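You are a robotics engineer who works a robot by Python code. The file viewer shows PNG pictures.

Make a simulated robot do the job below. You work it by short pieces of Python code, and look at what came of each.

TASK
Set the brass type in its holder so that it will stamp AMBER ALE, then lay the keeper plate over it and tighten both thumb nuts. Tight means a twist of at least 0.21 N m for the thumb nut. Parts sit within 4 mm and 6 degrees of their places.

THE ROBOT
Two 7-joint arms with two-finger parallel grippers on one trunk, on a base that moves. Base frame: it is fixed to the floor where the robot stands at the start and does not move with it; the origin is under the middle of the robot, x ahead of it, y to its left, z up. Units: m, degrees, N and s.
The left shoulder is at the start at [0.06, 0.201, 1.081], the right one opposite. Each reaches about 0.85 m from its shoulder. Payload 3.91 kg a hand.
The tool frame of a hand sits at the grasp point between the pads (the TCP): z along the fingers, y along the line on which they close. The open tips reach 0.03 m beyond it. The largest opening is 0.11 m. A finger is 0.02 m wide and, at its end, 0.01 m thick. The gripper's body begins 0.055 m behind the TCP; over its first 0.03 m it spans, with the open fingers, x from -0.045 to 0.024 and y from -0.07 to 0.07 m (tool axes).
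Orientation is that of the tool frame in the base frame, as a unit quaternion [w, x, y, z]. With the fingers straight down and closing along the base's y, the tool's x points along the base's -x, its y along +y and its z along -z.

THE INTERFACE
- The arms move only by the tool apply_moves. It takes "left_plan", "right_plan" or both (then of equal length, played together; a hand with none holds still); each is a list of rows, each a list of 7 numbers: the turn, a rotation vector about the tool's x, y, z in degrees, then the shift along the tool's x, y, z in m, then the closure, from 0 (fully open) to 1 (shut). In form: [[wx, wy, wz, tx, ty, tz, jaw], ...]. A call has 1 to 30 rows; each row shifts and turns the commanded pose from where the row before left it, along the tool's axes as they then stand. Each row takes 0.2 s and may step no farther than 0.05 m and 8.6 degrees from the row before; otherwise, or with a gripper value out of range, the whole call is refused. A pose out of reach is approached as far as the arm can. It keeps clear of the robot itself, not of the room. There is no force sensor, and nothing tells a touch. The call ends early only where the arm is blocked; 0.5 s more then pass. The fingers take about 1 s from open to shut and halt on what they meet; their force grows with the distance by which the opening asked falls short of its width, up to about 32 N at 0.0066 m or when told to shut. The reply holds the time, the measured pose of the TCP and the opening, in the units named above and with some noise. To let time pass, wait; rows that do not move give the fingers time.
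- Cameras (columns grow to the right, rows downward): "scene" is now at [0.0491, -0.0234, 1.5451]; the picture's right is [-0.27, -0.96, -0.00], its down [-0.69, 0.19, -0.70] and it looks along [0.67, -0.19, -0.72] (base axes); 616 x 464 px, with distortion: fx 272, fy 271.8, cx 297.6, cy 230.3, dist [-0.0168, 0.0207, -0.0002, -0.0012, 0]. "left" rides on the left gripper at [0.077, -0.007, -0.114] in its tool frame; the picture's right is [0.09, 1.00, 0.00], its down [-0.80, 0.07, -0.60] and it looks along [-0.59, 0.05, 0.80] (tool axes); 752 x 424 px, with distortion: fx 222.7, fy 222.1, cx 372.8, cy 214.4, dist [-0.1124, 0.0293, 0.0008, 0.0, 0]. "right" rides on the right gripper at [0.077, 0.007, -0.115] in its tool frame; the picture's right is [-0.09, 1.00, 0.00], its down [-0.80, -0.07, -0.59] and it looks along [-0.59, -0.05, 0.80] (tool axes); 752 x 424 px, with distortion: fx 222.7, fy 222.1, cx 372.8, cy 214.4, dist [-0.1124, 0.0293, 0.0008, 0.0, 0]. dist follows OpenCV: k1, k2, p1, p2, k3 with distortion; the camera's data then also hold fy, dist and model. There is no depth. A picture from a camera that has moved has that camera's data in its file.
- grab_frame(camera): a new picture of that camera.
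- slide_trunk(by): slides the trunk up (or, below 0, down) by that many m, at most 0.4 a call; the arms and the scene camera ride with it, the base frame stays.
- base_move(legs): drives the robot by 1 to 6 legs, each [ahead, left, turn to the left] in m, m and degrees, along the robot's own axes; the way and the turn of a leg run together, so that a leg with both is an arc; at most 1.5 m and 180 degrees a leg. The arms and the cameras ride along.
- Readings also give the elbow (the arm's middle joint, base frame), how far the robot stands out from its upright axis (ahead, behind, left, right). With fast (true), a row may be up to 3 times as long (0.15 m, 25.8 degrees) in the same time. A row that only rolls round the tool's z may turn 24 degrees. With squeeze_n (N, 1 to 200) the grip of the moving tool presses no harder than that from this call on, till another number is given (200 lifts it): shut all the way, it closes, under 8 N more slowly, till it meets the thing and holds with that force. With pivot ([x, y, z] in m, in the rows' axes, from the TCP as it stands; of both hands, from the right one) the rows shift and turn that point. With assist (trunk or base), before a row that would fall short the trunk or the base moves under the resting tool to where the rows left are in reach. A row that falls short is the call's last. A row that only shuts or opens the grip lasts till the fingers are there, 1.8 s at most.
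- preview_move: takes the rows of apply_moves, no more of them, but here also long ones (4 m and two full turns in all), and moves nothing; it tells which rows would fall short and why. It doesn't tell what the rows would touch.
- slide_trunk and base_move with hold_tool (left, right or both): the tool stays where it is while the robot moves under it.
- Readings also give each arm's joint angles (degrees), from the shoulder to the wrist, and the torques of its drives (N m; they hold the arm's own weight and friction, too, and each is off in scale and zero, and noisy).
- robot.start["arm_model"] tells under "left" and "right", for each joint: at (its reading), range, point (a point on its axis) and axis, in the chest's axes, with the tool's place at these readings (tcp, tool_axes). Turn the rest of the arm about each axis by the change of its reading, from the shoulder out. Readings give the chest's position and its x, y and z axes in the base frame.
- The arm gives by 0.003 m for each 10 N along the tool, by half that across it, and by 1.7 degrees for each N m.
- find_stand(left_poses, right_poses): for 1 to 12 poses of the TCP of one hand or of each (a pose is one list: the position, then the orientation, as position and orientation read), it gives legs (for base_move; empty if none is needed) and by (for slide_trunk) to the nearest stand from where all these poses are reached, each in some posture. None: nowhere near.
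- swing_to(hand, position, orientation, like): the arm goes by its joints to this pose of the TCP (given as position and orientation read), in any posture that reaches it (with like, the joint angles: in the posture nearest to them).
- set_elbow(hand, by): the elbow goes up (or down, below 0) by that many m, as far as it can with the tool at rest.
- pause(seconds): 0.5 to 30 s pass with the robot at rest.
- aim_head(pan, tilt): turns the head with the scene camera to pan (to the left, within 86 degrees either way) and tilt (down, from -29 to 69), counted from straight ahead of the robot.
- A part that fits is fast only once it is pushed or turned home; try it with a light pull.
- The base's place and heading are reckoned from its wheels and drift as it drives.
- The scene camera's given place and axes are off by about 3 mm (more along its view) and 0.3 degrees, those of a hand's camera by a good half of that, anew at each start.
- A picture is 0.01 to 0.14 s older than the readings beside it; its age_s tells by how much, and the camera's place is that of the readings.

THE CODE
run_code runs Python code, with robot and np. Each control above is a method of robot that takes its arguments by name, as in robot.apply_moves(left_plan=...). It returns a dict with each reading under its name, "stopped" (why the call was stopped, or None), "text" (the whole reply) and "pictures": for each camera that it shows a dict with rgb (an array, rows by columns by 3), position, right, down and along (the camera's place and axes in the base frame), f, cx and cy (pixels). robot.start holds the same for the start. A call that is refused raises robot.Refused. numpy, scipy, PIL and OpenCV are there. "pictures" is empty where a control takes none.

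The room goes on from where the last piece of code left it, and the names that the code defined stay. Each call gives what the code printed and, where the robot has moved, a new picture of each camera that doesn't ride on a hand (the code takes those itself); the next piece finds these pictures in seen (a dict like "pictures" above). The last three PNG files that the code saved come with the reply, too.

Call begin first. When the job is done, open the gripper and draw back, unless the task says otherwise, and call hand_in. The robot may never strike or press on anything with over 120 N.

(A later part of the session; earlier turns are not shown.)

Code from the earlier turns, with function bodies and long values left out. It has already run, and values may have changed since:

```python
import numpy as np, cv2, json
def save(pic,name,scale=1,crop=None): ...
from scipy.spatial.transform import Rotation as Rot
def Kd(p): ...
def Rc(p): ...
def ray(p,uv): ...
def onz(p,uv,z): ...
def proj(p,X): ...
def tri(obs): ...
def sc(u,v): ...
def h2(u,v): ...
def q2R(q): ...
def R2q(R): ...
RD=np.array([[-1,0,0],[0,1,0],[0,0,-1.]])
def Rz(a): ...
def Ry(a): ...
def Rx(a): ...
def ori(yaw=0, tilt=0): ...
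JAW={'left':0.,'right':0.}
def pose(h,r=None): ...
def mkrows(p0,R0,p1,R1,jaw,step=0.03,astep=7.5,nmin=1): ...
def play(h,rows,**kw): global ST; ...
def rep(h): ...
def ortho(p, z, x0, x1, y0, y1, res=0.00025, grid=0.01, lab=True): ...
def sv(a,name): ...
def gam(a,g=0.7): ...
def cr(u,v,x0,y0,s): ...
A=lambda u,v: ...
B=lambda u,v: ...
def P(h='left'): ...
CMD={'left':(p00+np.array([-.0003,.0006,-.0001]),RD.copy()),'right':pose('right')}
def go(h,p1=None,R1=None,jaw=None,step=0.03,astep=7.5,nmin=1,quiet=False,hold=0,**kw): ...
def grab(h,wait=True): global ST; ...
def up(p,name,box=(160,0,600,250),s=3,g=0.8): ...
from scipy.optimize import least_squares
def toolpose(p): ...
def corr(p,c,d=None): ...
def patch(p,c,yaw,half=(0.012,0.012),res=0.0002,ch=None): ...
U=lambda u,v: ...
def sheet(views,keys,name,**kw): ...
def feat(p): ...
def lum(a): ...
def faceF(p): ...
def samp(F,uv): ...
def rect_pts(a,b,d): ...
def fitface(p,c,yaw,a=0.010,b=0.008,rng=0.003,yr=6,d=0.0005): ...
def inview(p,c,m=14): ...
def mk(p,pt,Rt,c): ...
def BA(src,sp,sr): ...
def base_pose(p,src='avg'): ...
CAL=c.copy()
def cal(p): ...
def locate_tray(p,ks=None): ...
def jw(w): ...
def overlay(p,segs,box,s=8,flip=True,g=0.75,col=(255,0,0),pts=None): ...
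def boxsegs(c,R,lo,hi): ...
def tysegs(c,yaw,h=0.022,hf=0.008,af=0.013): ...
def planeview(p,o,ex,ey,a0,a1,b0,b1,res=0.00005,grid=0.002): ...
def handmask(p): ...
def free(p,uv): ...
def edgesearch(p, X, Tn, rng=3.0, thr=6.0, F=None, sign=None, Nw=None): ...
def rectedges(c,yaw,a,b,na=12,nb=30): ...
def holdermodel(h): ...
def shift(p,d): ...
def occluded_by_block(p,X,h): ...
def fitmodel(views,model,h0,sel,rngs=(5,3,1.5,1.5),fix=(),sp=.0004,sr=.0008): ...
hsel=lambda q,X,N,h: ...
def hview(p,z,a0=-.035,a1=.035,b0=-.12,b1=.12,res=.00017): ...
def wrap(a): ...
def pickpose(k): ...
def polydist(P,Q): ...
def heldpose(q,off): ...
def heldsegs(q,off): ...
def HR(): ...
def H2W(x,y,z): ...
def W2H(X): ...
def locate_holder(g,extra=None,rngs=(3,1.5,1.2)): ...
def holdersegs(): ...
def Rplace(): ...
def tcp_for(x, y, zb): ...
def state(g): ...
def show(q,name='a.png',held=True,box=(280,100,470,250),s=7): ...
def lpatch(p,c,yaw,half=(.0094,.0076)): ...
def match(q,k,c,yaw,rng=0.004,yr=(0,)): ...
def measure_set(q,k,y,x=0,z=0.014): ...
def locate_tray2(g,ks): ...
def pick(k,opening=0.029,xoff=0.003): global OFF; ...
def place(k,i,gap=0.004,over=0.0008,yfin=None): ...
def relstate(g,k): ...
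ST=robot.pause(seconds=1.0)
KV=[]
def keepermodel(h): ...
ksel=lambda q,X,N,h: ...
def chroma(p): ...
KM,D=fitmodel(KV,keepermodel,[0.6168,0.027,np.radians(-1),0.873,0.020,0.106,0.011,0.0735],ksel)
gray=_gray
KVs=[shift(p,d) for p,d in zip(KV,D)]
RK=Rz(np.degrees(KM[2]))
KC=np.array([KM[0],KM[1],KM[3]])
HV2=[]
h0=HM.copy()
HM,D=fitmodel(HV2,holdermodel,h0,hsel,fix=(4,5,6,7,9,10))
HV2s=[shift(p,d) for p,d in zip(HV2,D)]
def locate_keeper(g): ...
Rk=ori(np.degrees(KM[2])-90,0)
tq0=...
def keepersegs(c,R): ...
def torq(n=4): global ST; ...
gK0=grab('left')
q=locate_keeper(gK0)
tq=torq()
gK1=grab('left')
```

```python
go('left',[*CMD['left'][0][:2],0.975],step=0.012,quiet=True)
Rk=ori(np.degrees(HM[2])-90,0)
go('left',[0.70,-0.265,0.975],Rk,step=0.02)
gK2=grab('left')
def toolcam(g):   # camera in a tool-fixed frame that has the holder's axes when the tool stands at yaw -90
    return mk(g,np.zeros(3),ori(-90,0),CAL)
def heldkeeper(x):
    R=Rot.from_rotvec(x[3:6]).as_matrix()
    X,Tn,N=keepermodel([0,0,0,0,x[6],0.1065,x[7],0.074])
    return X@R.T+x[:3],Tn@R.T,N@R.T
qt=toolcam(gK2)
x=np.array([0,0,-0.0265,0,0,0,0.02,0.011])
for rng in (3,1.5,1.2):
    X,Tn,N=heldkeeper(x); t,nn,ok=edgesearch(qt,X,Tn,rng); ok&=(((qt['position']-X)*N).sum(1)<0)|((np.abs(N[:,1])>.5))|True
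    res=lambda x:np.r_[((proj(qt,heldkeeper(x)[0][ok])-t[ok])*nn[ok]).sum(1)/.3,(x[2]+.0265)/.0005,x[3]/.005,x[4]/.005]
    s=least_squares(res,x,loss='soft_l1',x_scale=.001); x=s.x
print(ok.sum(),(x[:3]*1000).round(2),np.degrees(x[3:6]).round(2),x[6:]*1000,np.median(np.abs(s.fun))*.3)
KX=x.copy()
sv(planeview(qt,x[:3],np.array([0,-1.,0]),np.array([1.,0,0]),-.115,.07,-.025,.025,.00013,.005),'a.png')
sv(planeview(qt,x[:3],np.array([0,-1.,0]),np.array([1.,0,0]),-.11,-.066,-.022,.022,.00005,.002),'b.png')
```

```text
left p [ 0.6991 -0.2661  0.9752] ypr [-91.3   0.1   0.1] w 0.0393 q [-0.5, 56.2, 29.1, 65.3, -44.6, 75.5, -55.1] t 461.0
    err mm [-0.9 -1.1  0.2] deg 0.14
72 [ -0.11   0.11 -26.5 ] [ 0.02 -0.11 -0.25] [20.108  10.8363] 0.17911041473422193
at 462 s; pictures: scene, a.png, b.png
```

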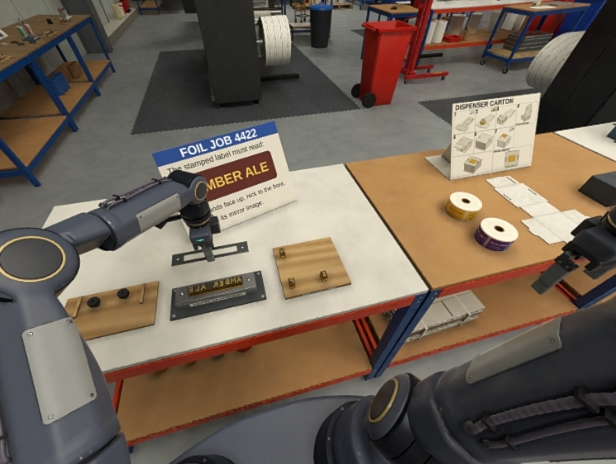

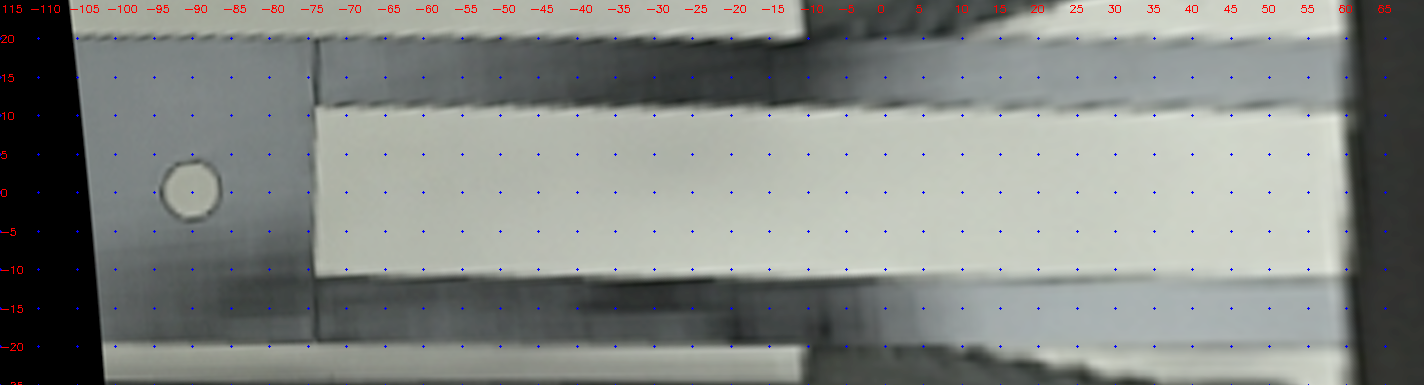

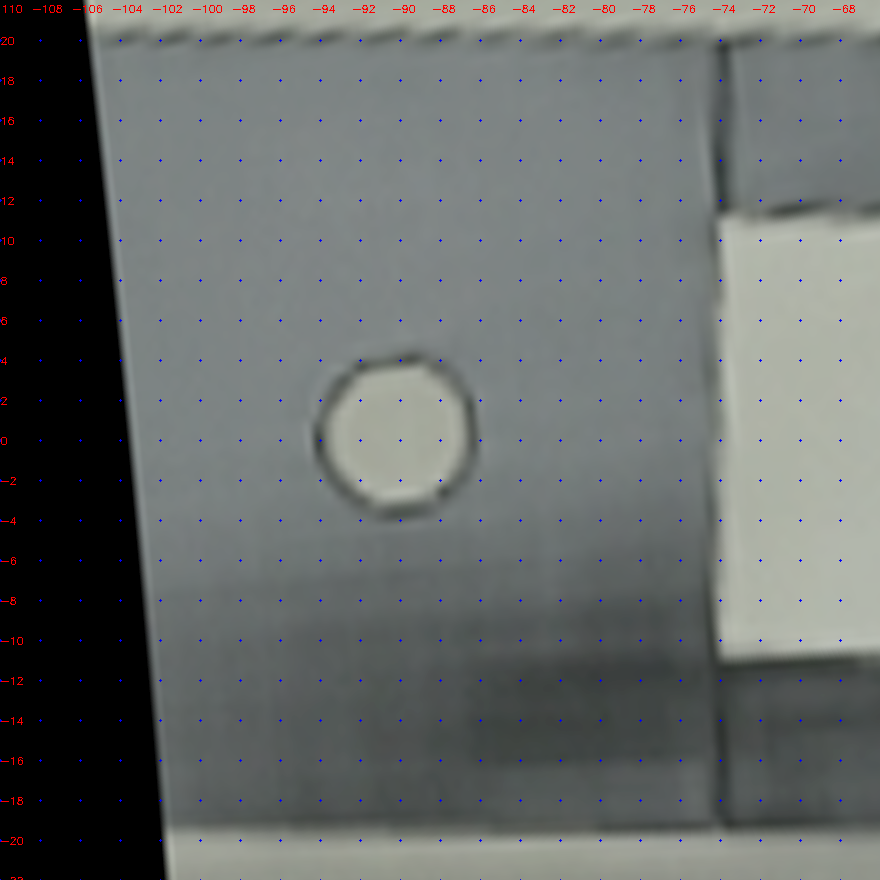

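```python
LP={'A1':(0.25,-65.8),'M':(-0.1,-49.6),'B':(0,-33.7),'E1':(-0.3,-17.1),'R':(0,-1.15),'A2':(0.1,31.1),'L':(-0.2,47.2),'E2':(0.07,64.55)}
KX[5]=np.radians(-0.3)
def keeper_world(q):
    pt,Rt=q['tool']; M=Rt@ori(-90,0).T
    return pt+M@KX[:3], M@Rot.from_rotvec(KX[3:6]).as_matrix()
def locate_letters(g,ks=('M','B','E1','R','A2','L','E2')):
    d=np.zeros(6); X,Tn,N=holdermodel(HM)
    for rng,lr in ((2.5,.0025),(1.2,.001)):
        q=shift(g,d); t,nn,ok=edgesearch(q,X,Tn,rng); ok&=hsel(q,X,N,HM)&(np.abs(N[:,0])>.5)
        obs=[]
        for k in ks:
            c=H2W(LP[k][0]/1000,LP[k][1]/1000,0.014)
            if proj(q,c+[0,-.007,0])[1]>243: continue
            cm,_,s=match(q,k,c,np.degrees(HM[2]),rng=lr)
            if s>0.8: obs.append((c,proj(q,cm),k))
        def res(d):
            qq=shift(g,d)
            return np.r_[((proj(qq,X[ok])-t[ok])*nn[ok]).sum(1)/.6,((proj(qq,[o[0] for o in obs])-[o[1] for o in obs])/.25).ravel(),d[:3]/.0007,d[3:]/.001]
        s=least_squares(res,d,loss='soft_l1',x_scale=.001); d=s.x
    q=shift(g,d); q['d']=d; q['n']=(int(ok.sum()),[o[2] for o in obs]); q['lres']=(s.fun[ok.sum():-6]*.25).round(1)
    return q
def kstate(g):
    q=locate_letters(g); c,R=keeper_world(q); b=W2H(c); e=Rot.from_matrix(HR().T@R).as_euler('ZYX',degrees=True)
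    print('keeper top centre',(b*1000).round(2),'ypr',e.round(2),'d',(q['d'][:3]*1000).round(2),np.degrees(q['d'][3:]).round(2),q['n'],ST['left_joint torques'])
    return q,b,e
kc=np.array([0.0001,-0.0004,0.]); kyaw=0.3
def kgo(zb,**kw): go('left',H2W(kc[0],kc[1],zb+0.030),ori(np.degrees(HM[2])-90+kyaw,0),quiet=True,**kw)
kgo(0.045); kgo(0.0185,step=0.008)
for it in range(5):
    q,b,e=kstate(grab('left'))
    er=b[:2]-[0,-0.0004]
    if np.abs(er).max()<0.0003 and abs(e[0])<0.12: break
    kc[:2]-=0.7*er; kyaw-=0.8*e[0]; kgo(0.0185+0.0012*((it+1)%2))
print(q['lres'])
def kshow(q,name):
    c,R=keeper_world(q)
    ims=[planeview(q,H2W(0,0,z),-HR()[:,1],HR()[:,0],-.105,.07,-.028,.028,.00013,.005) for z in (0.014,W2H(c)[2])]
    sv(np.vstack(ims),name)
kshow(q,'a.png')
```

```text
keeper top centre [-1.1  -1.04 21.22] ypr [-0.31 -0.25  0.1 ] d [ 0.25  0.29 -0.63] [ 0.03 -0.03 -0.02] (56, ['M', 'B', 'E1', 'R', 'A2', 'L', 'E2']) [-5.54, -14.38, 4.54, -4.59, -0.01, 0.09, -0.01]
keeper top centre [ 0.17 -0.74 22.19] ypr [ 0.21 -0.19  0.21] d [-0.4   0.65 -0.92] [ 0.01 -0.04 -0.03] (58, ['M', 'B', 'E1', 'R', 'A2', 'L', 'E2']) [-5.32, -14.15, 4.45, -4.59, 0.02, 0.08, -0.02]
keeper top centre [ 0.42 -0.18 20.86] ypr [ 0.19 -0.17  0.1 ] d [ 0.03  0.04 -0.89] [ 0.02 -0.06 -0.03] (57, ['M', 'B', 'E1', 'R', 'A2', 'L', 'E2']) [-5.5, -14.25, 4.57, -4.56, 0.01, 0.09, 0.0]
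keeper top centre [-0.57 -0.37 21.79] ypr [ 0.23 -0.25  0.14] d [-0.44  0.31 -1.54] [ 0.02 -0.02 -0.03] (58, ['M', 'B', 'E1', 'R', 'A2', 'L', 'E2']) [-5.17, -14.04, 4.41, -4.55, -0.02, 0.07, 0.01]
keeper top centre [-0.38 -0.12 21.39] ypr [-0.31 -0.13  0.17] d [ 0.1   0.23 -1.26] [ 0.01 -0.04 -0.04] (57, ['M', 'B', 'E1', 'R', 'A2', 'L', 'E2']) [-5.49, -14.3, 4.53, -4.46, 0.0, 0.07, -0.01]
[ 0.  -0.1 -0.1 -0.1  0.  -0.   0.  -0.1 -0.2 -0.  -0.2  0.2 -0.   0. ]
at 469 s; pictures: scene, a.png
```

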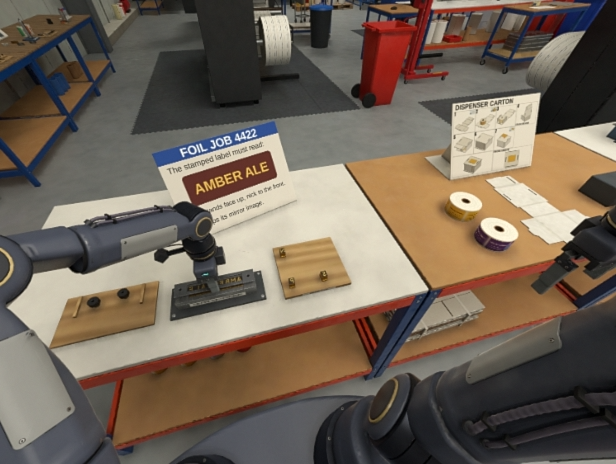

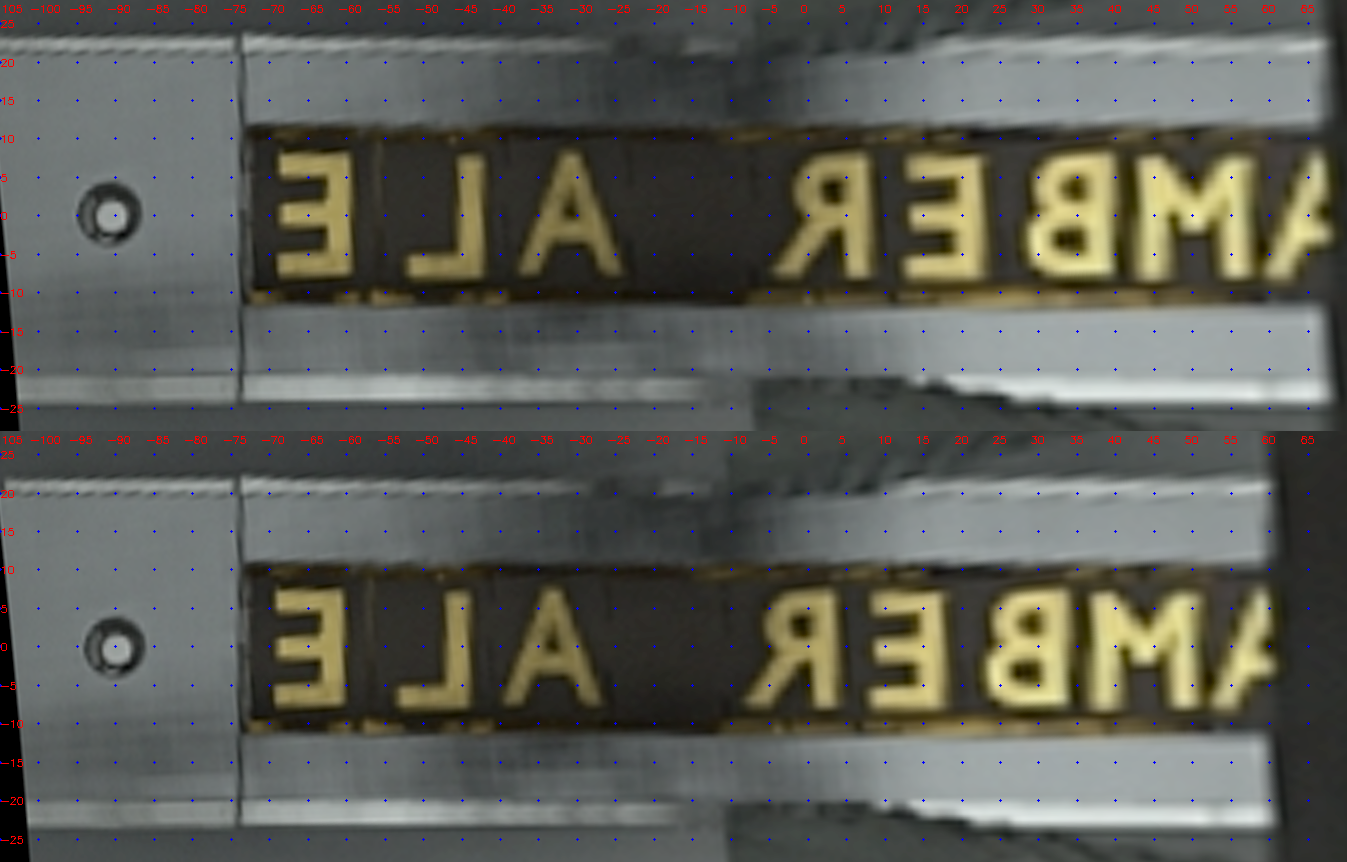

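```python
q,b,e=kstate(grab('left'))
for it in range(4):
    er=b[:2]-[0,-0.0004]
    if np.abs(er).max()<0.00035: break
    kc[:2]-=0.6*er; kgo(0.0175+0.0012*((it+1)%2)); q,b,e=kstate(grab('left'))
def holepos(g):
    qt=toolcam(g); im=patch(qt,KX[:3]+[0,0.074,0],0,(0.022,0.03),0.0002); return im
ims=[]
for zb in (0.0155,0.0135,0.0115,0.0095,0.0075,0.005):
    kgo(zb,step=0.002); g=grab('left'); q,b,e=kstate(g); ims.append(holepos(g))
    if b[2]-0.0035-zb>0.0008 or ST['left_joint torques'][1]>-13.2: print('resist at',zb); break
kshow(q,'a.png'); sv(np.hstack(ims[-4:]),'b.png')
```

```text
keeper top centre [ 0.55 -0.97 22.08] ypr [-0.29 -0.14  0.27] d [-0.25  0.39 -0.94] [-0.   -0.07  0.  ] (55, ['M', 'B', 'E1', 'R', 'A2', 'L', 'E2']) [-5.4, -14.18, 4.62, -4.52, 0.0, 0.08, -0.01]
keeper top centre [-0.22 -0.06 20.97] ypr [-0.33 -0.15  0.2 ] d [0.1  0.19 0.24] [ 0.02 -0.02  0.  ] (58, ['M', 'B', 'E1', 'R', 'A2', 'L', 'E2']) [-5.44, -14.22, 4.55, -4.58, 0.0, 0.1, -0.02]
keeper top centre [ 0.12 -0.45 18.  ] ypr [-0.3  -0.19  0.23] d [0.5  0.56 0.09] [ 0.02 -0.04 -0.03] (56, ['M', 'B', 'E1', 'R', 'A2', 'L', 'E2']) [-5.37, -14.04, 4.48, -4.51, -0.02, 0.1, 0.01]
keeper top centre [ 0.37 -0.35 15.65] ypr [-0.3  -0.16  0.21] d [-0.96  0.43 -0.92] [ 0.01 -0.01 -0.01] (55, ['M', 'B', 'E1', 'R', 'A2', 'L', 'E2']) [-5.37, -14.31, 4.54, -4.6, -0.02, 0.09, -0.03]
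keeper top centre [ 0.35 -0.82 14.45] ypr [-0.35 -0.08  0.1 ] d [ 0.07 -0.33 -0.94] [ 0.03 -0.04 -0.02] (56, ['M', 'B', 'E1', 'R', 'A2', 'L', 'E2']) [-5.55, -14.3, 4.53, -4.54, 0.02, 0.09, -0.03]
keeper top centre [-0.36 -0.36 11.85] ypr [-0.3  -0.11  0.18] d [-0.69  0.77 -0.88] [ 0.02 -0.04 -0.01] (54, ['B', 'E1', 'R', 'A2', 'L', 'E2']) [-5.5, -14.2, 4.51, -4.49, 0.02, 0.08, 0.01]
keeper top centre [-0.29 -0.31  9.67] ypr [-0.23 -0.15  0.16] d [-0.55  0.99 -1.28] [ 0.02 -0.02 -0.09] (53, ['B', 'E1', 'R', 'A2', 'L', 'E2']) [-6.07, -14.1, 4.99, -4.28, 0.19, -0.08, -0.02]
keeper top centre [-0.35 -0.36  7.04] ypr [-0.32 -0.18  0.21] d [ 0.86  0.44 -0.99] [ 0.02 -0.02 -0.  ] (52, ['B', 'E1', 'R', 'A2', 'L', 'E2']) [-6.27, -14.02, 5.06, -4.34, 0.24, -0.19, 0.02]
at 477 s; pictures: scene, a.png, b.png
```

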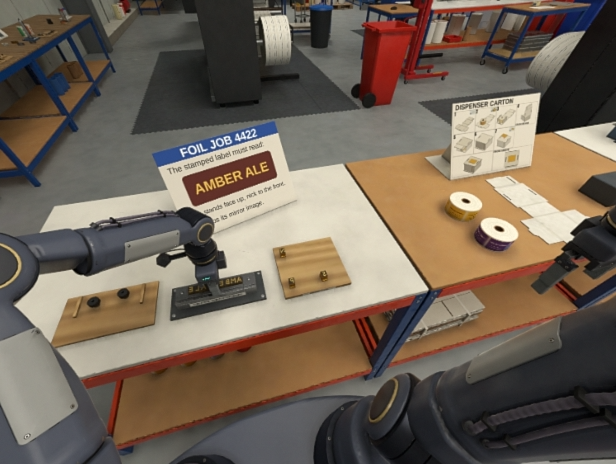

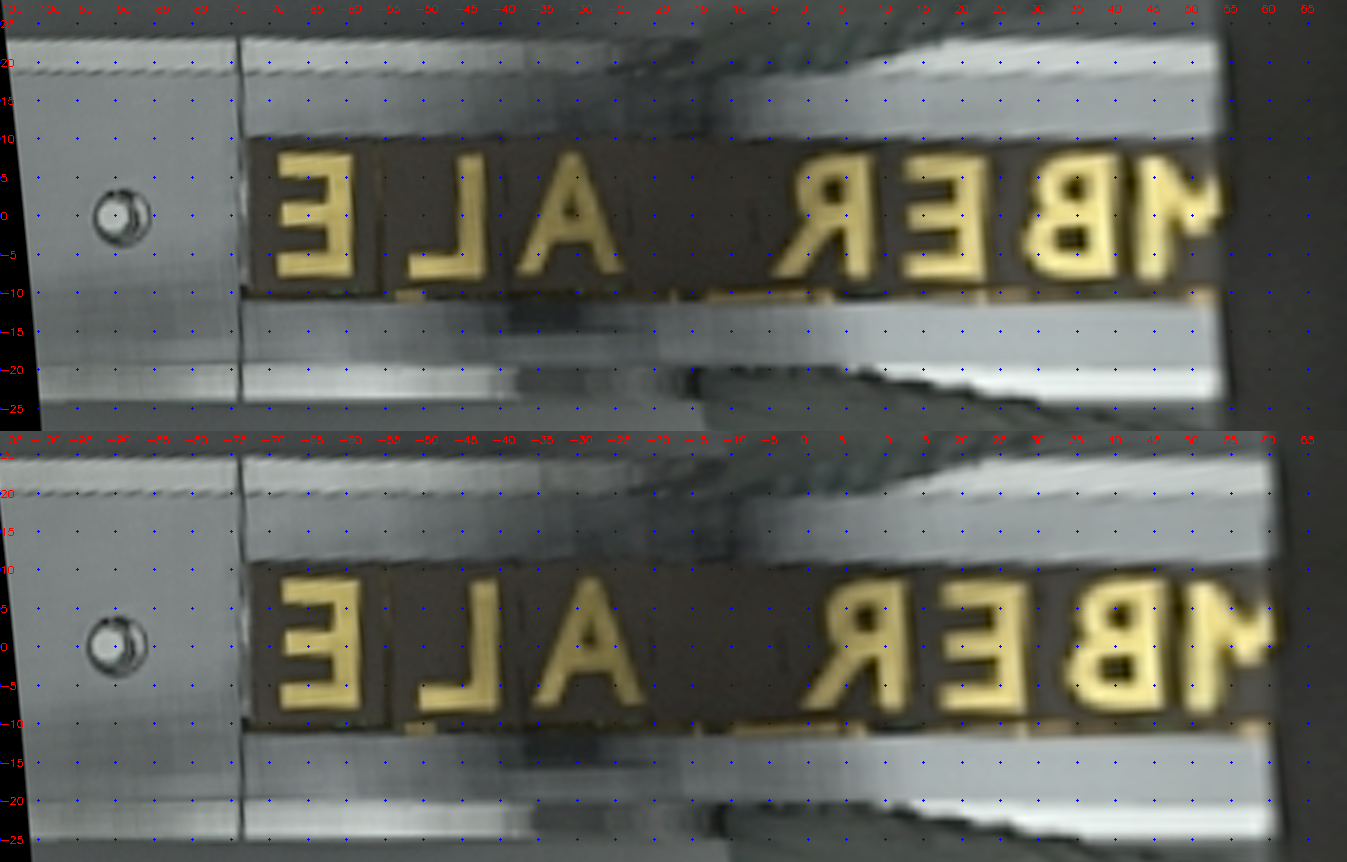

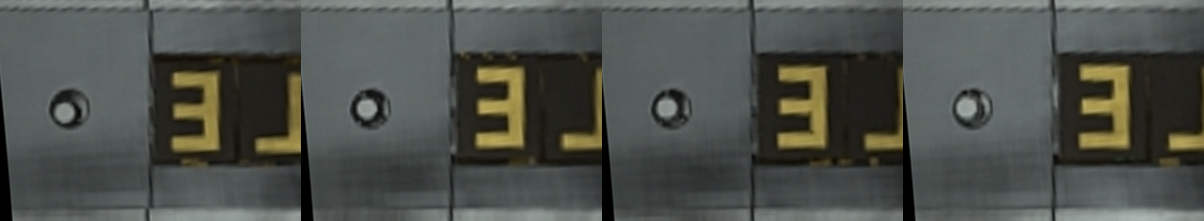

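```python
kc[0]+=0.0002; kc[1]+=0.0002
for zb in (0.003,0.0015,0.0003,-0.0007):
    kgo(zb,step=0.002); g=grab('left'); q,b,e=kstate(g)
    if ST['left_joint torques'][1]>-13.0: print('contact',zb); break
assert b[2]<0.0045
go('left',jaw=jw(0.052),quiet=True)
go('left',CMD['left'][0]+[0,0,0.025],step=0.006,quiet=True)
go('left',H2W(0,0,0.075),quiet=True)
go('left',H2W(0.065,0,0.062),ori(0,0),jaw=0,quiet=True)
q=locate_holder(grab('left'))
sv(hview(q,HM[3]+0.003,-.03,.03),'a.png')
go('left',H2W(0.0,0,0.06),ori(0,-45),quiet=True)
gS=grab('left'); up(gS,'b.png',(220,40,540,220),4)
```

```text
keeper top centre [-0.07 -0.32  5.43] ypr [-0.31 -0.08  0.08] d [ 0.77  0.71 -1.01] [ 0.02 -0.14 -0.06] (54, ['B', 'E1', 'R', 'A2', 'L', 'E2']) [-5.98, -13.87, 4.43, -4.54, -0.03, -0.01, 0.04]
keeper top centre [ 0.05 -0.3   4.41] ypr [-0.27 -0.15  0.13] d [-0.89 -0.05 -1.52] [ 0.02 -0.02 -0.02] (52, ['B', 'E1', 'R', 'A2', 'L', 'E2']) [-6.07, -14.11, 4.96, -4.09, 0.16, -0.07, -0.01]
keeper top centre [-0.03 -0.32  4.12] ypr [-0.3  -0.14 -0.01] d [-0.07  0.59 -0.7 ] [ 0.02 -0.    0.01] (52, ['B', 'E1', 'R', 'A2', 'L', 'E2']) [-5.9, -13.03, 4.76, -3.86, 0.26, -0.09, -0.04]
keeper top centre [-0.05 -0.33  4.08] ypr [-0.31 -0.16 -0.01] d [-0.11  0.58 -0.74] [ 0.02 -0.02 -0.  ] (52, ['B', 'E1', 'R', 'A2', 'L', 'E2']) [-5.82, -12.21, 4.08, -2.91, 0.1, -0.49, 0.05]
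contact -0.0007
at 489 s; pictures: scene, a.png, b.png
```

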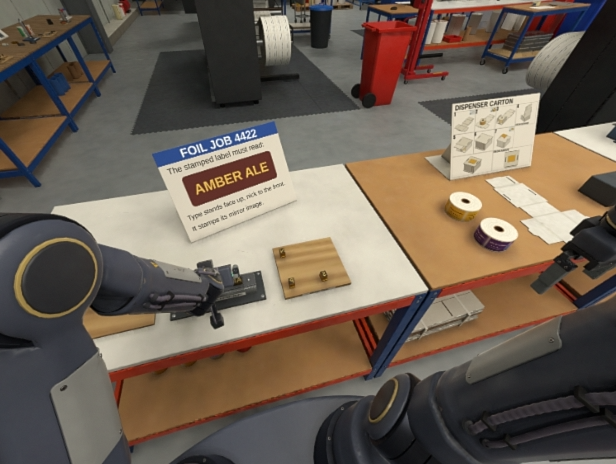

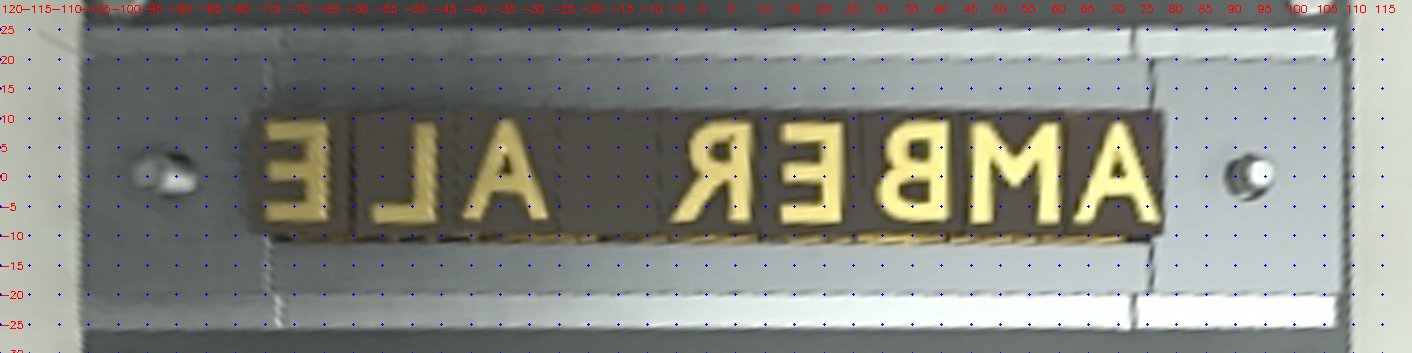

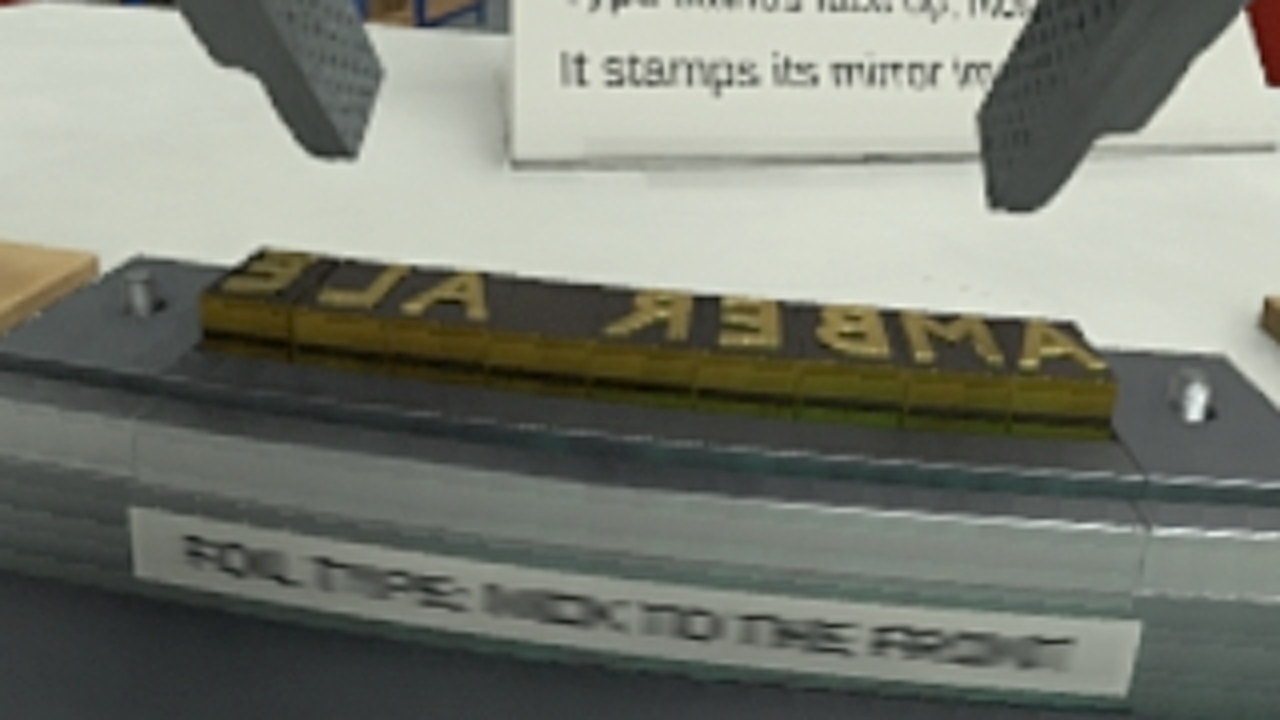

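```python
qS=locate_holder(gS); print(qS['d'])
Z=np.array([0,0,1.])
SV=[]
for y in (-0.091,0.091):
    go('left',H2W(0.03,y,0.055),ori(0,-45),quiet=True); q=locate_holder(grab('left')); SV.append(q); print(q['d'])
sv(np.vstack([np.hstack([planeview(q,H2W(xx,y,0),-HR()[:,1],Z,-.018,.018,-.006,.018,.00005,.002) for q,y in ((SV[1],0.091),(SV[0],-0.091))]) for xx in (0,-0.02)]),'a.png')
# nuts
def nutview(p,c,z): return planeview(p,np.array([c[0],c[1],z]),np.array([0,-1.,0]),np.array([1.,0,0]),-.018,.018,-.018,.018,.0001,.004)
Uc=lambda u,v:(520-1-((u+.5)/5-.5),160-1-((v+.5)/5-.5))
NUT=[]
for a,b,c_ in (((66,675.7),(503,208),(598,234)),((-13.7,682.7),(1084,215),(850,241))):
    X,e=tri([(KVs[0],proj(KV[0],[a[1]/1000,a[0]/1000,0.875])),(KVs[9],Uc(*b)),(KVs[8],U(*c_))]); print(X,e); NUT.append(X)
sv(np.vstack([np.hstack([nutview(KVs[i],n,np.mean(NUT,0)[2]) for i in (0,1,2,9)]) for n in NUT]),'b.png')
sv(np.hstack([planeview(KVs[8],n-np.array([xx,0,0]),np.array([0,-1.,0]),Z,-.017,.017,-.028,.006,.0001,.002) for n in NUT for xx in (0.013,0.007)]),'c.png')
```

```text
[-0.0012  0.     -0.0005  0.0002  0.0001 -0.0001]
[-0.0031  0.0001  0.0009  0.0012  0.     -0.0001]
[-0.0005  0.0001  0.0005 -0.0004  0.      0.0007]
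[0.6685 0.0596 0.8908] [array([ 0.1, -0.1]), array([-0.5,  0.3]), array([ 0.2, -0.2])]
[ 0.6745 -0.0131  0.8914] [array([-0.1, -0. ]), array([-0.2, -0.1]), array([0.2, 0.1])]
at 494 s; pictures: scene, a.png, b.png, c.png
```

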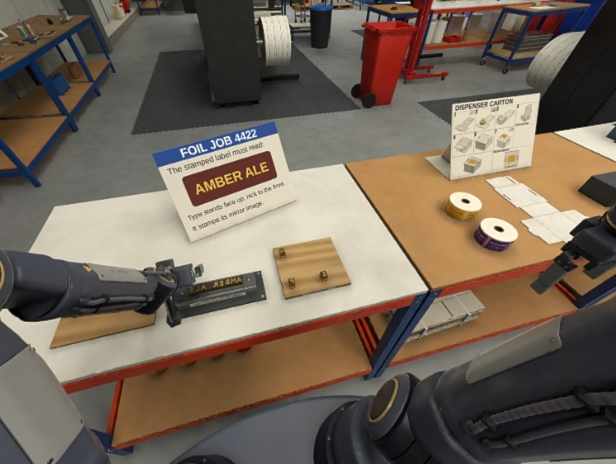

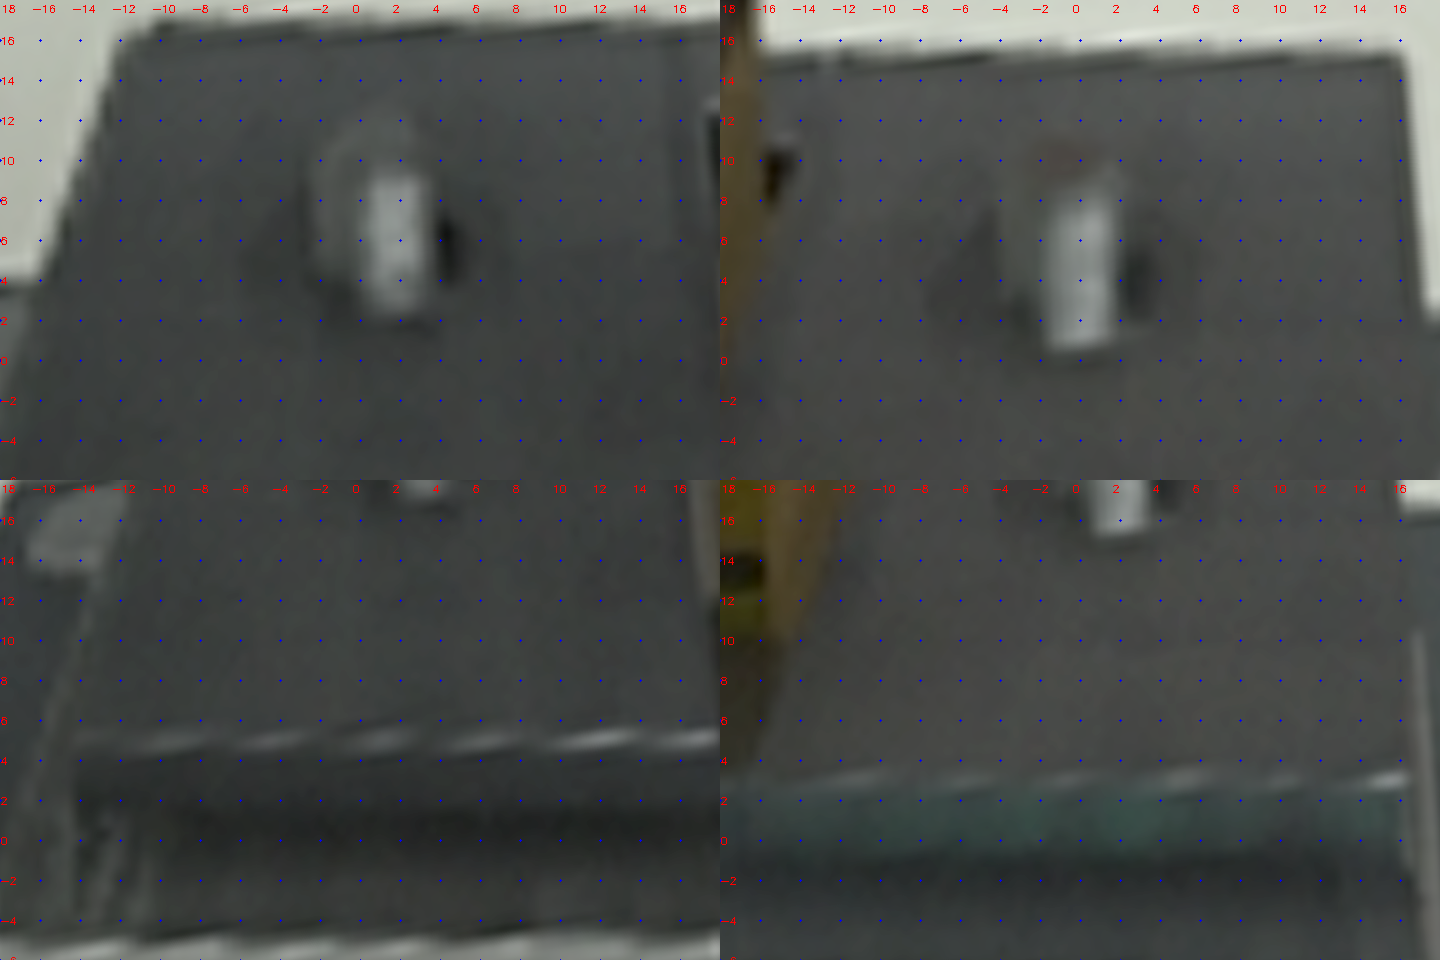

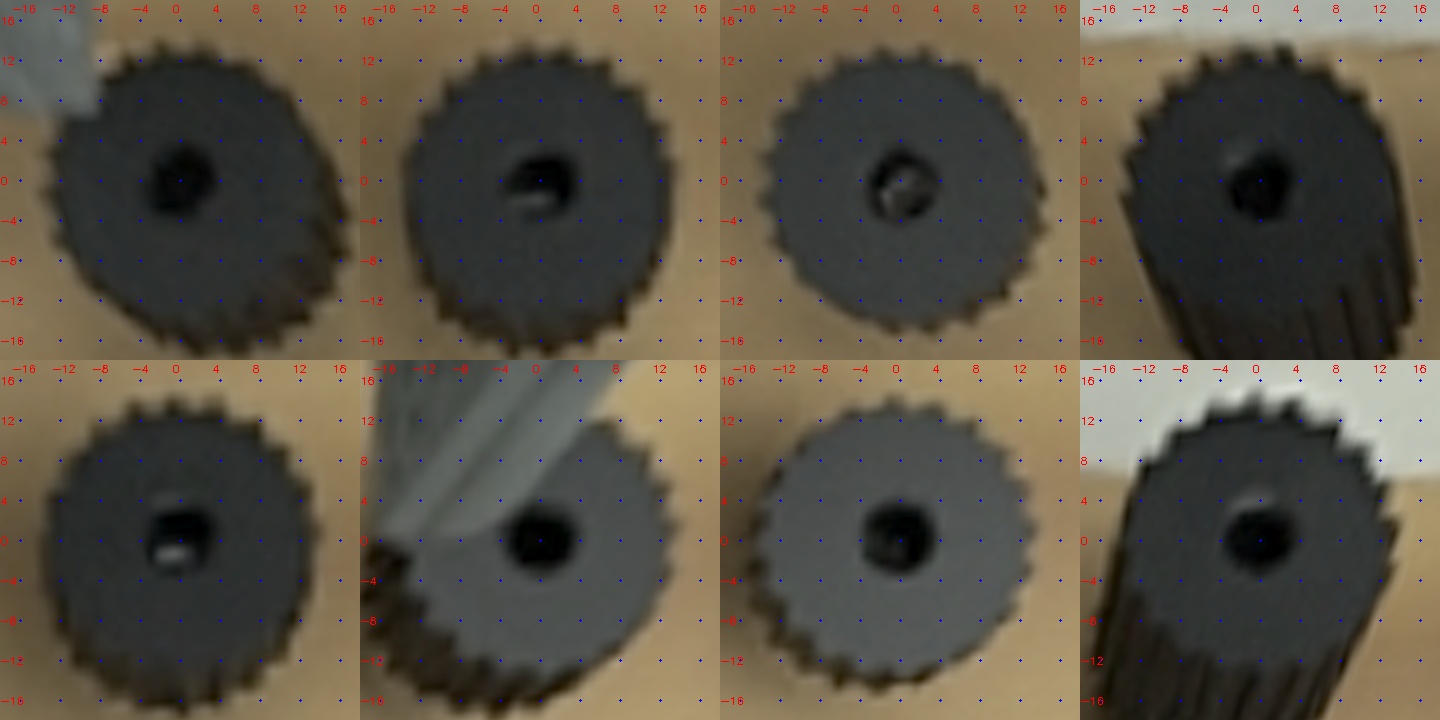

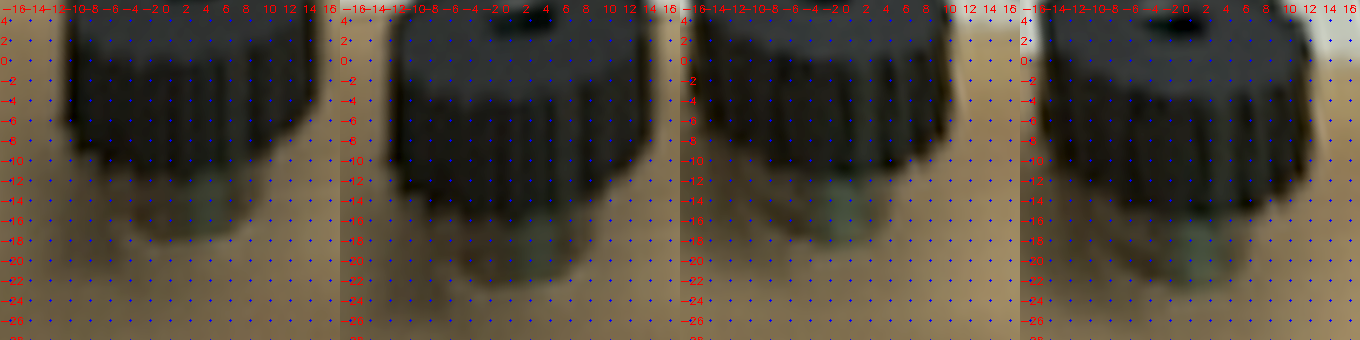

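```python
def holecenter(q,c,rng=0.002):
    # dark bore in the nut's top
    G=gray(q); a=np.linspace(0,2*np.pi,32,endpoint=False); U2=np.c_[np.cos(a),np.sin(a),0*a]
    g=np.arange(-rng,rng+1e-9,.0001); GG=np.array(np.meshgrid(g,g)).reshape(2,-1).T; GG=np.c_[GG,np.zeros(len(GG))]+c
    f=lambda r:samp(G,proj(q,(GG[:,None]+r*U2[None]).reshape(-1,3))).reshape(len(GG),-1)
    o=f(.0040); o=np.minimum(o,np.median(o)*1.15); i_=np.minimum(f(.0026),np.median(o))
    s=(o-i_).mean(1); i=s.argmax(); return GG[i],float(s[i])
ZN=0.8908
for j in (0,1):
    NUT[j][2]=ZN; cs=[holecenter(KVs[i],NUT[j]) for i in (0,1,2,3,4,6,9)]
    print([((c[0]-NUT[j])[:2]*1000).round(1) for c in cs],[round(c[1]) for c in cs])
    NUT[j]=np.median([c[0] for c in cs],0)
print(NUT)
ND=0.008
def picknut(j):
    global NOFF
    p=NUT[j]+[0,0,0.03-ND]
    go('left',[*CMD['left'][0][:2],0.985],quiet=True)
    go('left',[p[0],p[1],0.985],ori(0,0),jaw=jw(0.04),quiet=True)
    go('left',p+[0,0,0.012],step=0.012,quiet=True)
    go('left',p,step=0.006,quiet=True)
    dp=np.zeros(3)
    for it in range(4):
        g=grab('left'); q=cal(g); c,s=holecenter(q,NUT[j],0.003); e=c-q['tool'][0]+[0,0,0.03-ND]
        print('nut rel tool',(e*1000).round(2),round(s))
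        if abs(e[0])<0.0004 and abs(e[1])<0.0007: break
        dp[:2]+=0.7*e[:2]; go('left',p+dp+[0,0,0.001*((it+1)%2)],quiet=True)
    go('left',jaw=1.0,squeeze_n=14,quiet=True)
    g1=grab('left'); q=cal(g1); c,s=holecenter(q,NUT[j],0.003); pt,Rt=q['tool']; NOFF=Rt.T@(c-pt)
    print('grip',g1['w'],'NOFF',(NOFF*1000).round(2),round(s))
    go('left',CMD['left'][0]+[0,0,0.015],step=0.005,quiet=True)
    go('left',[*CMD['left'][0][:2],0.98],quiet=True)
    g2=grab('left'); q2=cal(g2); pt,Rt=q2['tool']; c,s=holecenter(q2,pt+Rt@NOFF); print('lifted',g2['w'],(Rt.T@(c-pt)*1000).round(2),round(s))
    sv(np.hstack([overlay(z,[],(320,140,430,240),6,g=.55) for z in (q,q2)]),'a.png')
go('left',H2W(0.03,0.091,0.09),quiet=True)
go('left',H2W(0.03,0.091,0.09),ori(0,0),quiet=True)
picknut(1)
```

```text
[array([0., 0.]), array([-0.4, -0.5]), array([-0.7, -0.1]), array([-0.2, -0.3]), array([-0.7,  0.3]), array([-0.4, -0.1]), array([-0.5,  0.1])] [13, 15, 17, 14, 20, 18, 14]
[array([0. , 0.2]), array([ 0.3, -0.2]), array([0.1, 0. ]), array([ 0.8, -0.3]), array([0.3, 0.3]), array([0.3, 0. ]), array([0.3, 0. ])] [12, 31, 34, 21, 30, 29, 22]
[array([0.6681, 0.0595, 0.8908]), array([ 0.6748, -0.0131,  0.8908])]
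nut rel tool [ 0.65  0.81 -0.71] 8
nut rel tool [ 0.97  0.4  -2.05] 10
nut rel tool [ 0.22  0.29 -1.43] 8
grip 0.0274 NOFF [-0.02 -0.09 22.61] 8
lifted 0.0274 [ 0.08 -0.09 22.62] 5
at 509 s; pictures: scene, a.png
```

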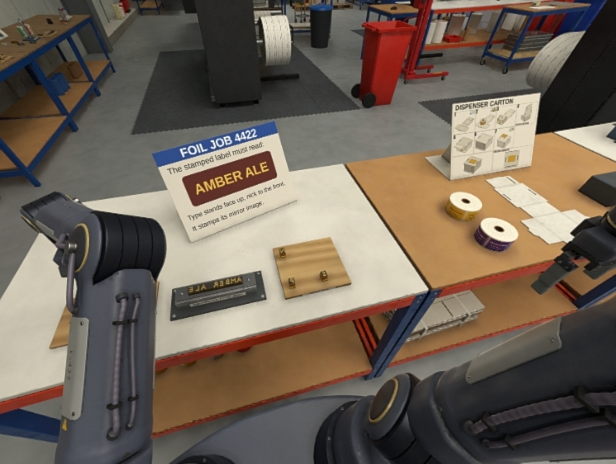

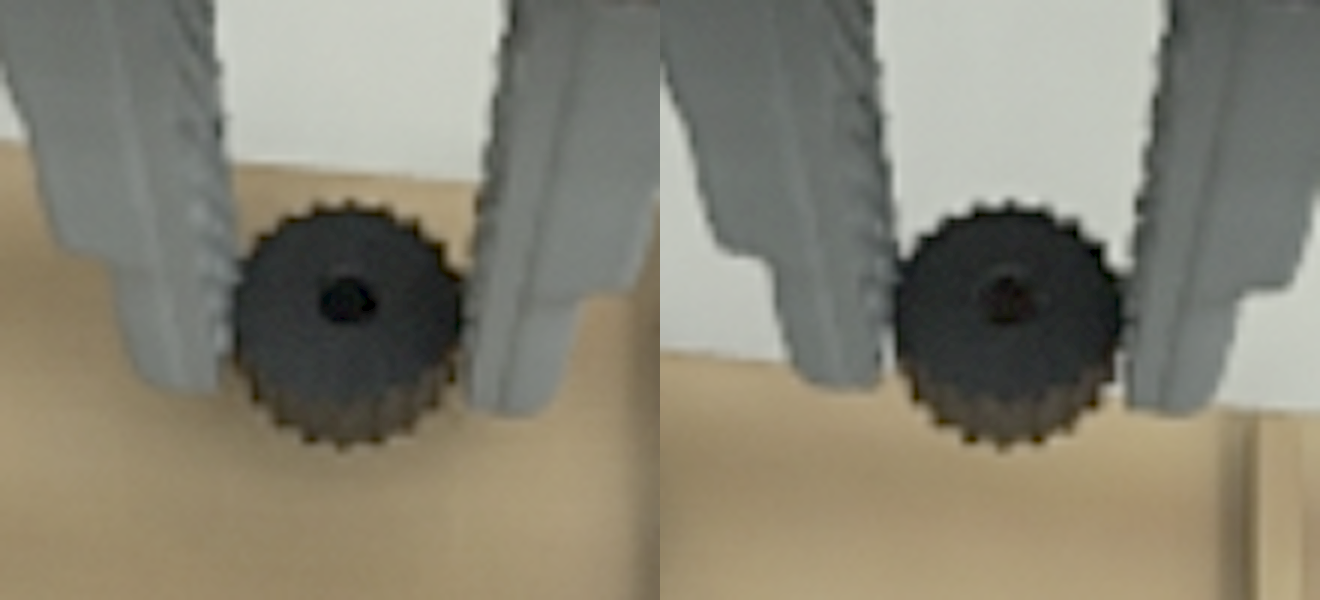

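```python
NH=0.0226
def locate_all(g):
    d=np.zeros(6); X,Tn,N=holdermodel(HM)
    raw=g.get('raw',g)
    if 'nm' not in raw:
        m=handmask(g); cv2.circle(m,(372,196),26,1,-1); raw['nm']=1
    top=X[:,2]>HM[3]-.005
    for rng,lr in ((2.5,.0025),(1.2,.001)):
        q=shift(g,d); t,nn,ok=edgesearch(q,X,Tn,rng); ok&=hsel(q,X,N,HM)&((np.abs(N[:,0])>.5)|~top)
        # long top edges that the keeper or the type may hide
        o=q['position']
        for zz,hw,hl in ((0.004,0.0215,0.108),(0.015,0.0115,0.075)):
            Y=W2H(o+(X-o)*((HM[3]+zz-o[2])/(X[:,2]-o[2]))[:,None]); ok&=~((np.abs(Y[:,0])<hw)&(np.abs(Y[:,1])<hl))
        obs=[]
        for k in LP:
            c=H2W(LP[k][0]/1000,LP[k][1]/1000,0.014)
            cs=c+np.array([[x,y,0] for x in(-.008,0,.008) for y in (-.006,0,.006)])
            uv=proj(q,cs)
            if not free(q,uv).all() or uv[:,1].min()<2: continue
            v=c-o
            if -v[2]/np.linalg.norm(v)<0.65: continue
            cm,_,s=match(q,k,c,np.degrees(HM[2]),rng=lr)
            if s>0.85: obs.append((c,proj(q,cm),k))
        def res(d):
            qq=shift(g,d); r=[((proj(qq,X[ok])-t[ok])*nn[ok]).sum(1)/.6]
            if obs: r.append(((proj(qq,[o[0] for o in obs])-[o[1] for o in obs])/.25).ravel())
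            return np.concatenate(r+[d[:3]/.0007,d[3:]/.001])
        s=least_squares(res,d,loss='soft_l1',x_scale=.001); d=s.x
    q=shift(g,d); q['d']=d; q['n']=(int(ok.sum()),len(obs))
    return q
STUD={'R':-0.0905,'L':0.0905}
def nstate(side,tag=''):
    g=grab('left'); q=locate_all(g); pt,Rt=q['tool']; b=W2H(pt+Rt@[NOFF[0],0,NOFF[2]+NH])-[0,STUD[side],0]
    e=Rot.from_matrix(Rt@RD.T).as_euler('ZYX',degrees=True)
    print(tag,'nut bottom',(b*1000).round(2),'ypr',e.round(1),'d',(q['d'][:3]*1000).round(1),q['n'],'w',g['w'],'tq',ST['left_joint torques'],'q7',ST['left_joint angles'][6])
    return q,b
nc=np.zeros(2); NY=0.
def ngo(side,zb,yaw=None,**kw):
    global NY
    yaw=NY if yaw is None else yaw
    p1=H2W(nc[0],STUD[side]+nc[1],zb+NH+NOFF[2]); p0=CMD['left'][0].copy()
    n=int(np.ceil(abs(yaw-NY)/160+1e-9)); y0=NY
    for i in range(1,max(n,1)+1):
        f=i/max(n,1); go('left',p0+(p1-p0)*f,ori(y0+(yaw-y0)*f,0),quiet=True,**kw)
    NY=yaw
ngo('R',0.035,0); ngo('R',0.016,step=0.008)
for yw in (0,-90,-150,60,130):
    ngo('R',0.016,yw); q,b=nstate('R',yw)
sv(overlay(q,[(a_,b_,(0,255,0)) for a_,b_ in holdersegs()],(230,40,520,250),5),'a.png')
```

```text
0 nut bottom [-1.   -1.9  15.69] ypr [-0.1  0.   0.2] d [ 0.1 -1.1 -1.3] (47, 6) w 0.0274 tq [-4.34, -14.01, -5.24, -3.92, 0.0, 0.04, -0.02] q7 171.4
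-90 nut bottom [-1.15 -1.16 15.74] ypr [-89.9   0.3   0. ] d [ 0.5 -0.5 -1. ] (63, 5) w 0.0274 tq [-4.12, -13.53, -3.66, -4.79, -0.05, 0.07, -0.02] q7 91.0
-150 nut bottom [-0.08 -1.61 16.19] ypr [-149.8    0.1   -0.2] d [ 1.  -0.6 -0.5] (51, 7) w 0.0274 tq [-4.46, -13.52, -3.66, -4.88, -0.02, 0.09, 0.04] q7 32.0
time_s: 525.8
left_position: [0.6107, -0.3565, 0.9605]
left_orientation: [0.0, -0.09, 0.996, 0.002]
left_gripper_width: 0.0274
left_joint angles: [-64.1, 100.8, -106.0, 81.7, -96.3, -98.2, 172.3]
left_joint torques: [-4.2, -15.38, -6.68, -0.69, -0.07, -0.05, 0.02]
left_elbow: [0.316, -0.4494, 1.1266]
left hand out of reach, approached as far as the arm can: row 8 (row 8: joint 7 at its end (1 is at the shoulder); short by 0.0 m and 5.0 degrees)
right_position: [0.2907, -0.9165, 1.1524]
right_orientation: [0.0, 0.002, 1.0, 0.001]
right_gripper_width: 0.1102
right_joint angles: [49.7, -5.8, -12.4, 86.2, -10.6, 81.6, -62.3]
right_joint torques: [-0.97, -7.77, 1.04, -5.35, 0.0, -0.06, -0.03]
right_elbow: [0.1471, -0.6404, 1.4032]
left joints allow a turn about the tool's z of: [350.0, 0.0]
trunk travel left (down, up): [-0.525, 0.065]
robot x, y, heading: [0.111, -0.3478, -0.4]
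stands out: [0.547, 0.287, 0.293, 0.638]
chest position: [0.1127, -0.3508, 1.0788]
chest axes: [[1.0, -0.0044, -0.0012], [0.0044, 1.0, 0.0017], [0.0012, -0.0017, 1.0]]
head pan, tilt: [-15.6, 45.9]
Traceback (most recent call last):
  File "code50", line 49, in <module>
    ngo('R',0.016,yw); q,b=nstate('R',yw)
    ~~~^^^^^^^^^^^^^^
  File "code50", line 45, in ngo
    f=i/max(n,1); go('left',p0+(p1-p0)*f,ori(y0+(yaw-y0)*f,0),quiet=True,**kw)
                  ~~^^^^^^^^^^^^^^^^^^^^^^^^^^^^^^^^^^^^^^^^^^^^^^^^^^^^^^^^^^
  File "code9", line 13, in go
    print(r['text']); CMD[h]=(pm,Rm); raise RuntimeError('stopped')
                                      ^^^^^^^^^^^^^^^^^^^^^^^^^^^^^
RuntimeError: stopped
at 526 s; pictures: scene
```

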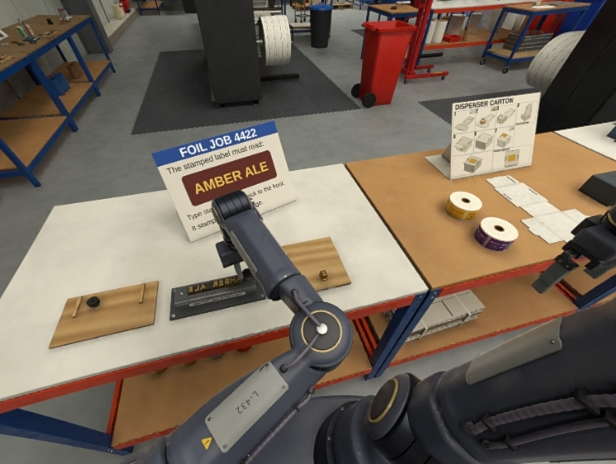

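```python
pm,Rm=pose('left')
go('left',pm+[0,0,0.08],ori(-30,0),step=0.02)
go('left',[0.50,-0.25,1.12],ori(-30,0),step=0.03)
print(ST['left_elbow'])
try:
    ST=robot.swing_to(hand='left',position=[0.50,-0.25,1.12],orientation=R2q(ori(0,0)),like=[-30,25,-3,90,-17,72,35]); print(ST['text'])
    CMD['left']=(np.array([0.50,-0.25,1.12]),ori(0,0))
except robot.Refused as e: print('refused',e)
g=grab('left'); sv(overlay(cal(g),[],(320,140,430,240),6,g=.55),'a.png')
```

```text
left p [ 0.611  -0.357   1.0398] ypr [-30.1  -0.1   0. ] w 0.0274 q [-65.3, 89.0, -104.8, 76.6, -107.3, -99.9, 134.7] t 527.3
    err mm [ 0.3 -0.5 -0.7] deg 0.17
left p [ 0.4991 -0.2511  1.1201] ypr [-29.9  -0.1   0. ] w 0.0274 q [-78.4, 73.3, -112.6, 99.8, -129.0, -98.0, 118.0] t 529.1
    err mm [-0.9 -1.1  0.1] deg 0.15
[0.2354, -0.4133, 1.2824]
refused it found no way there; nothing moved
at 530 s; pictures: scene, a.png
```

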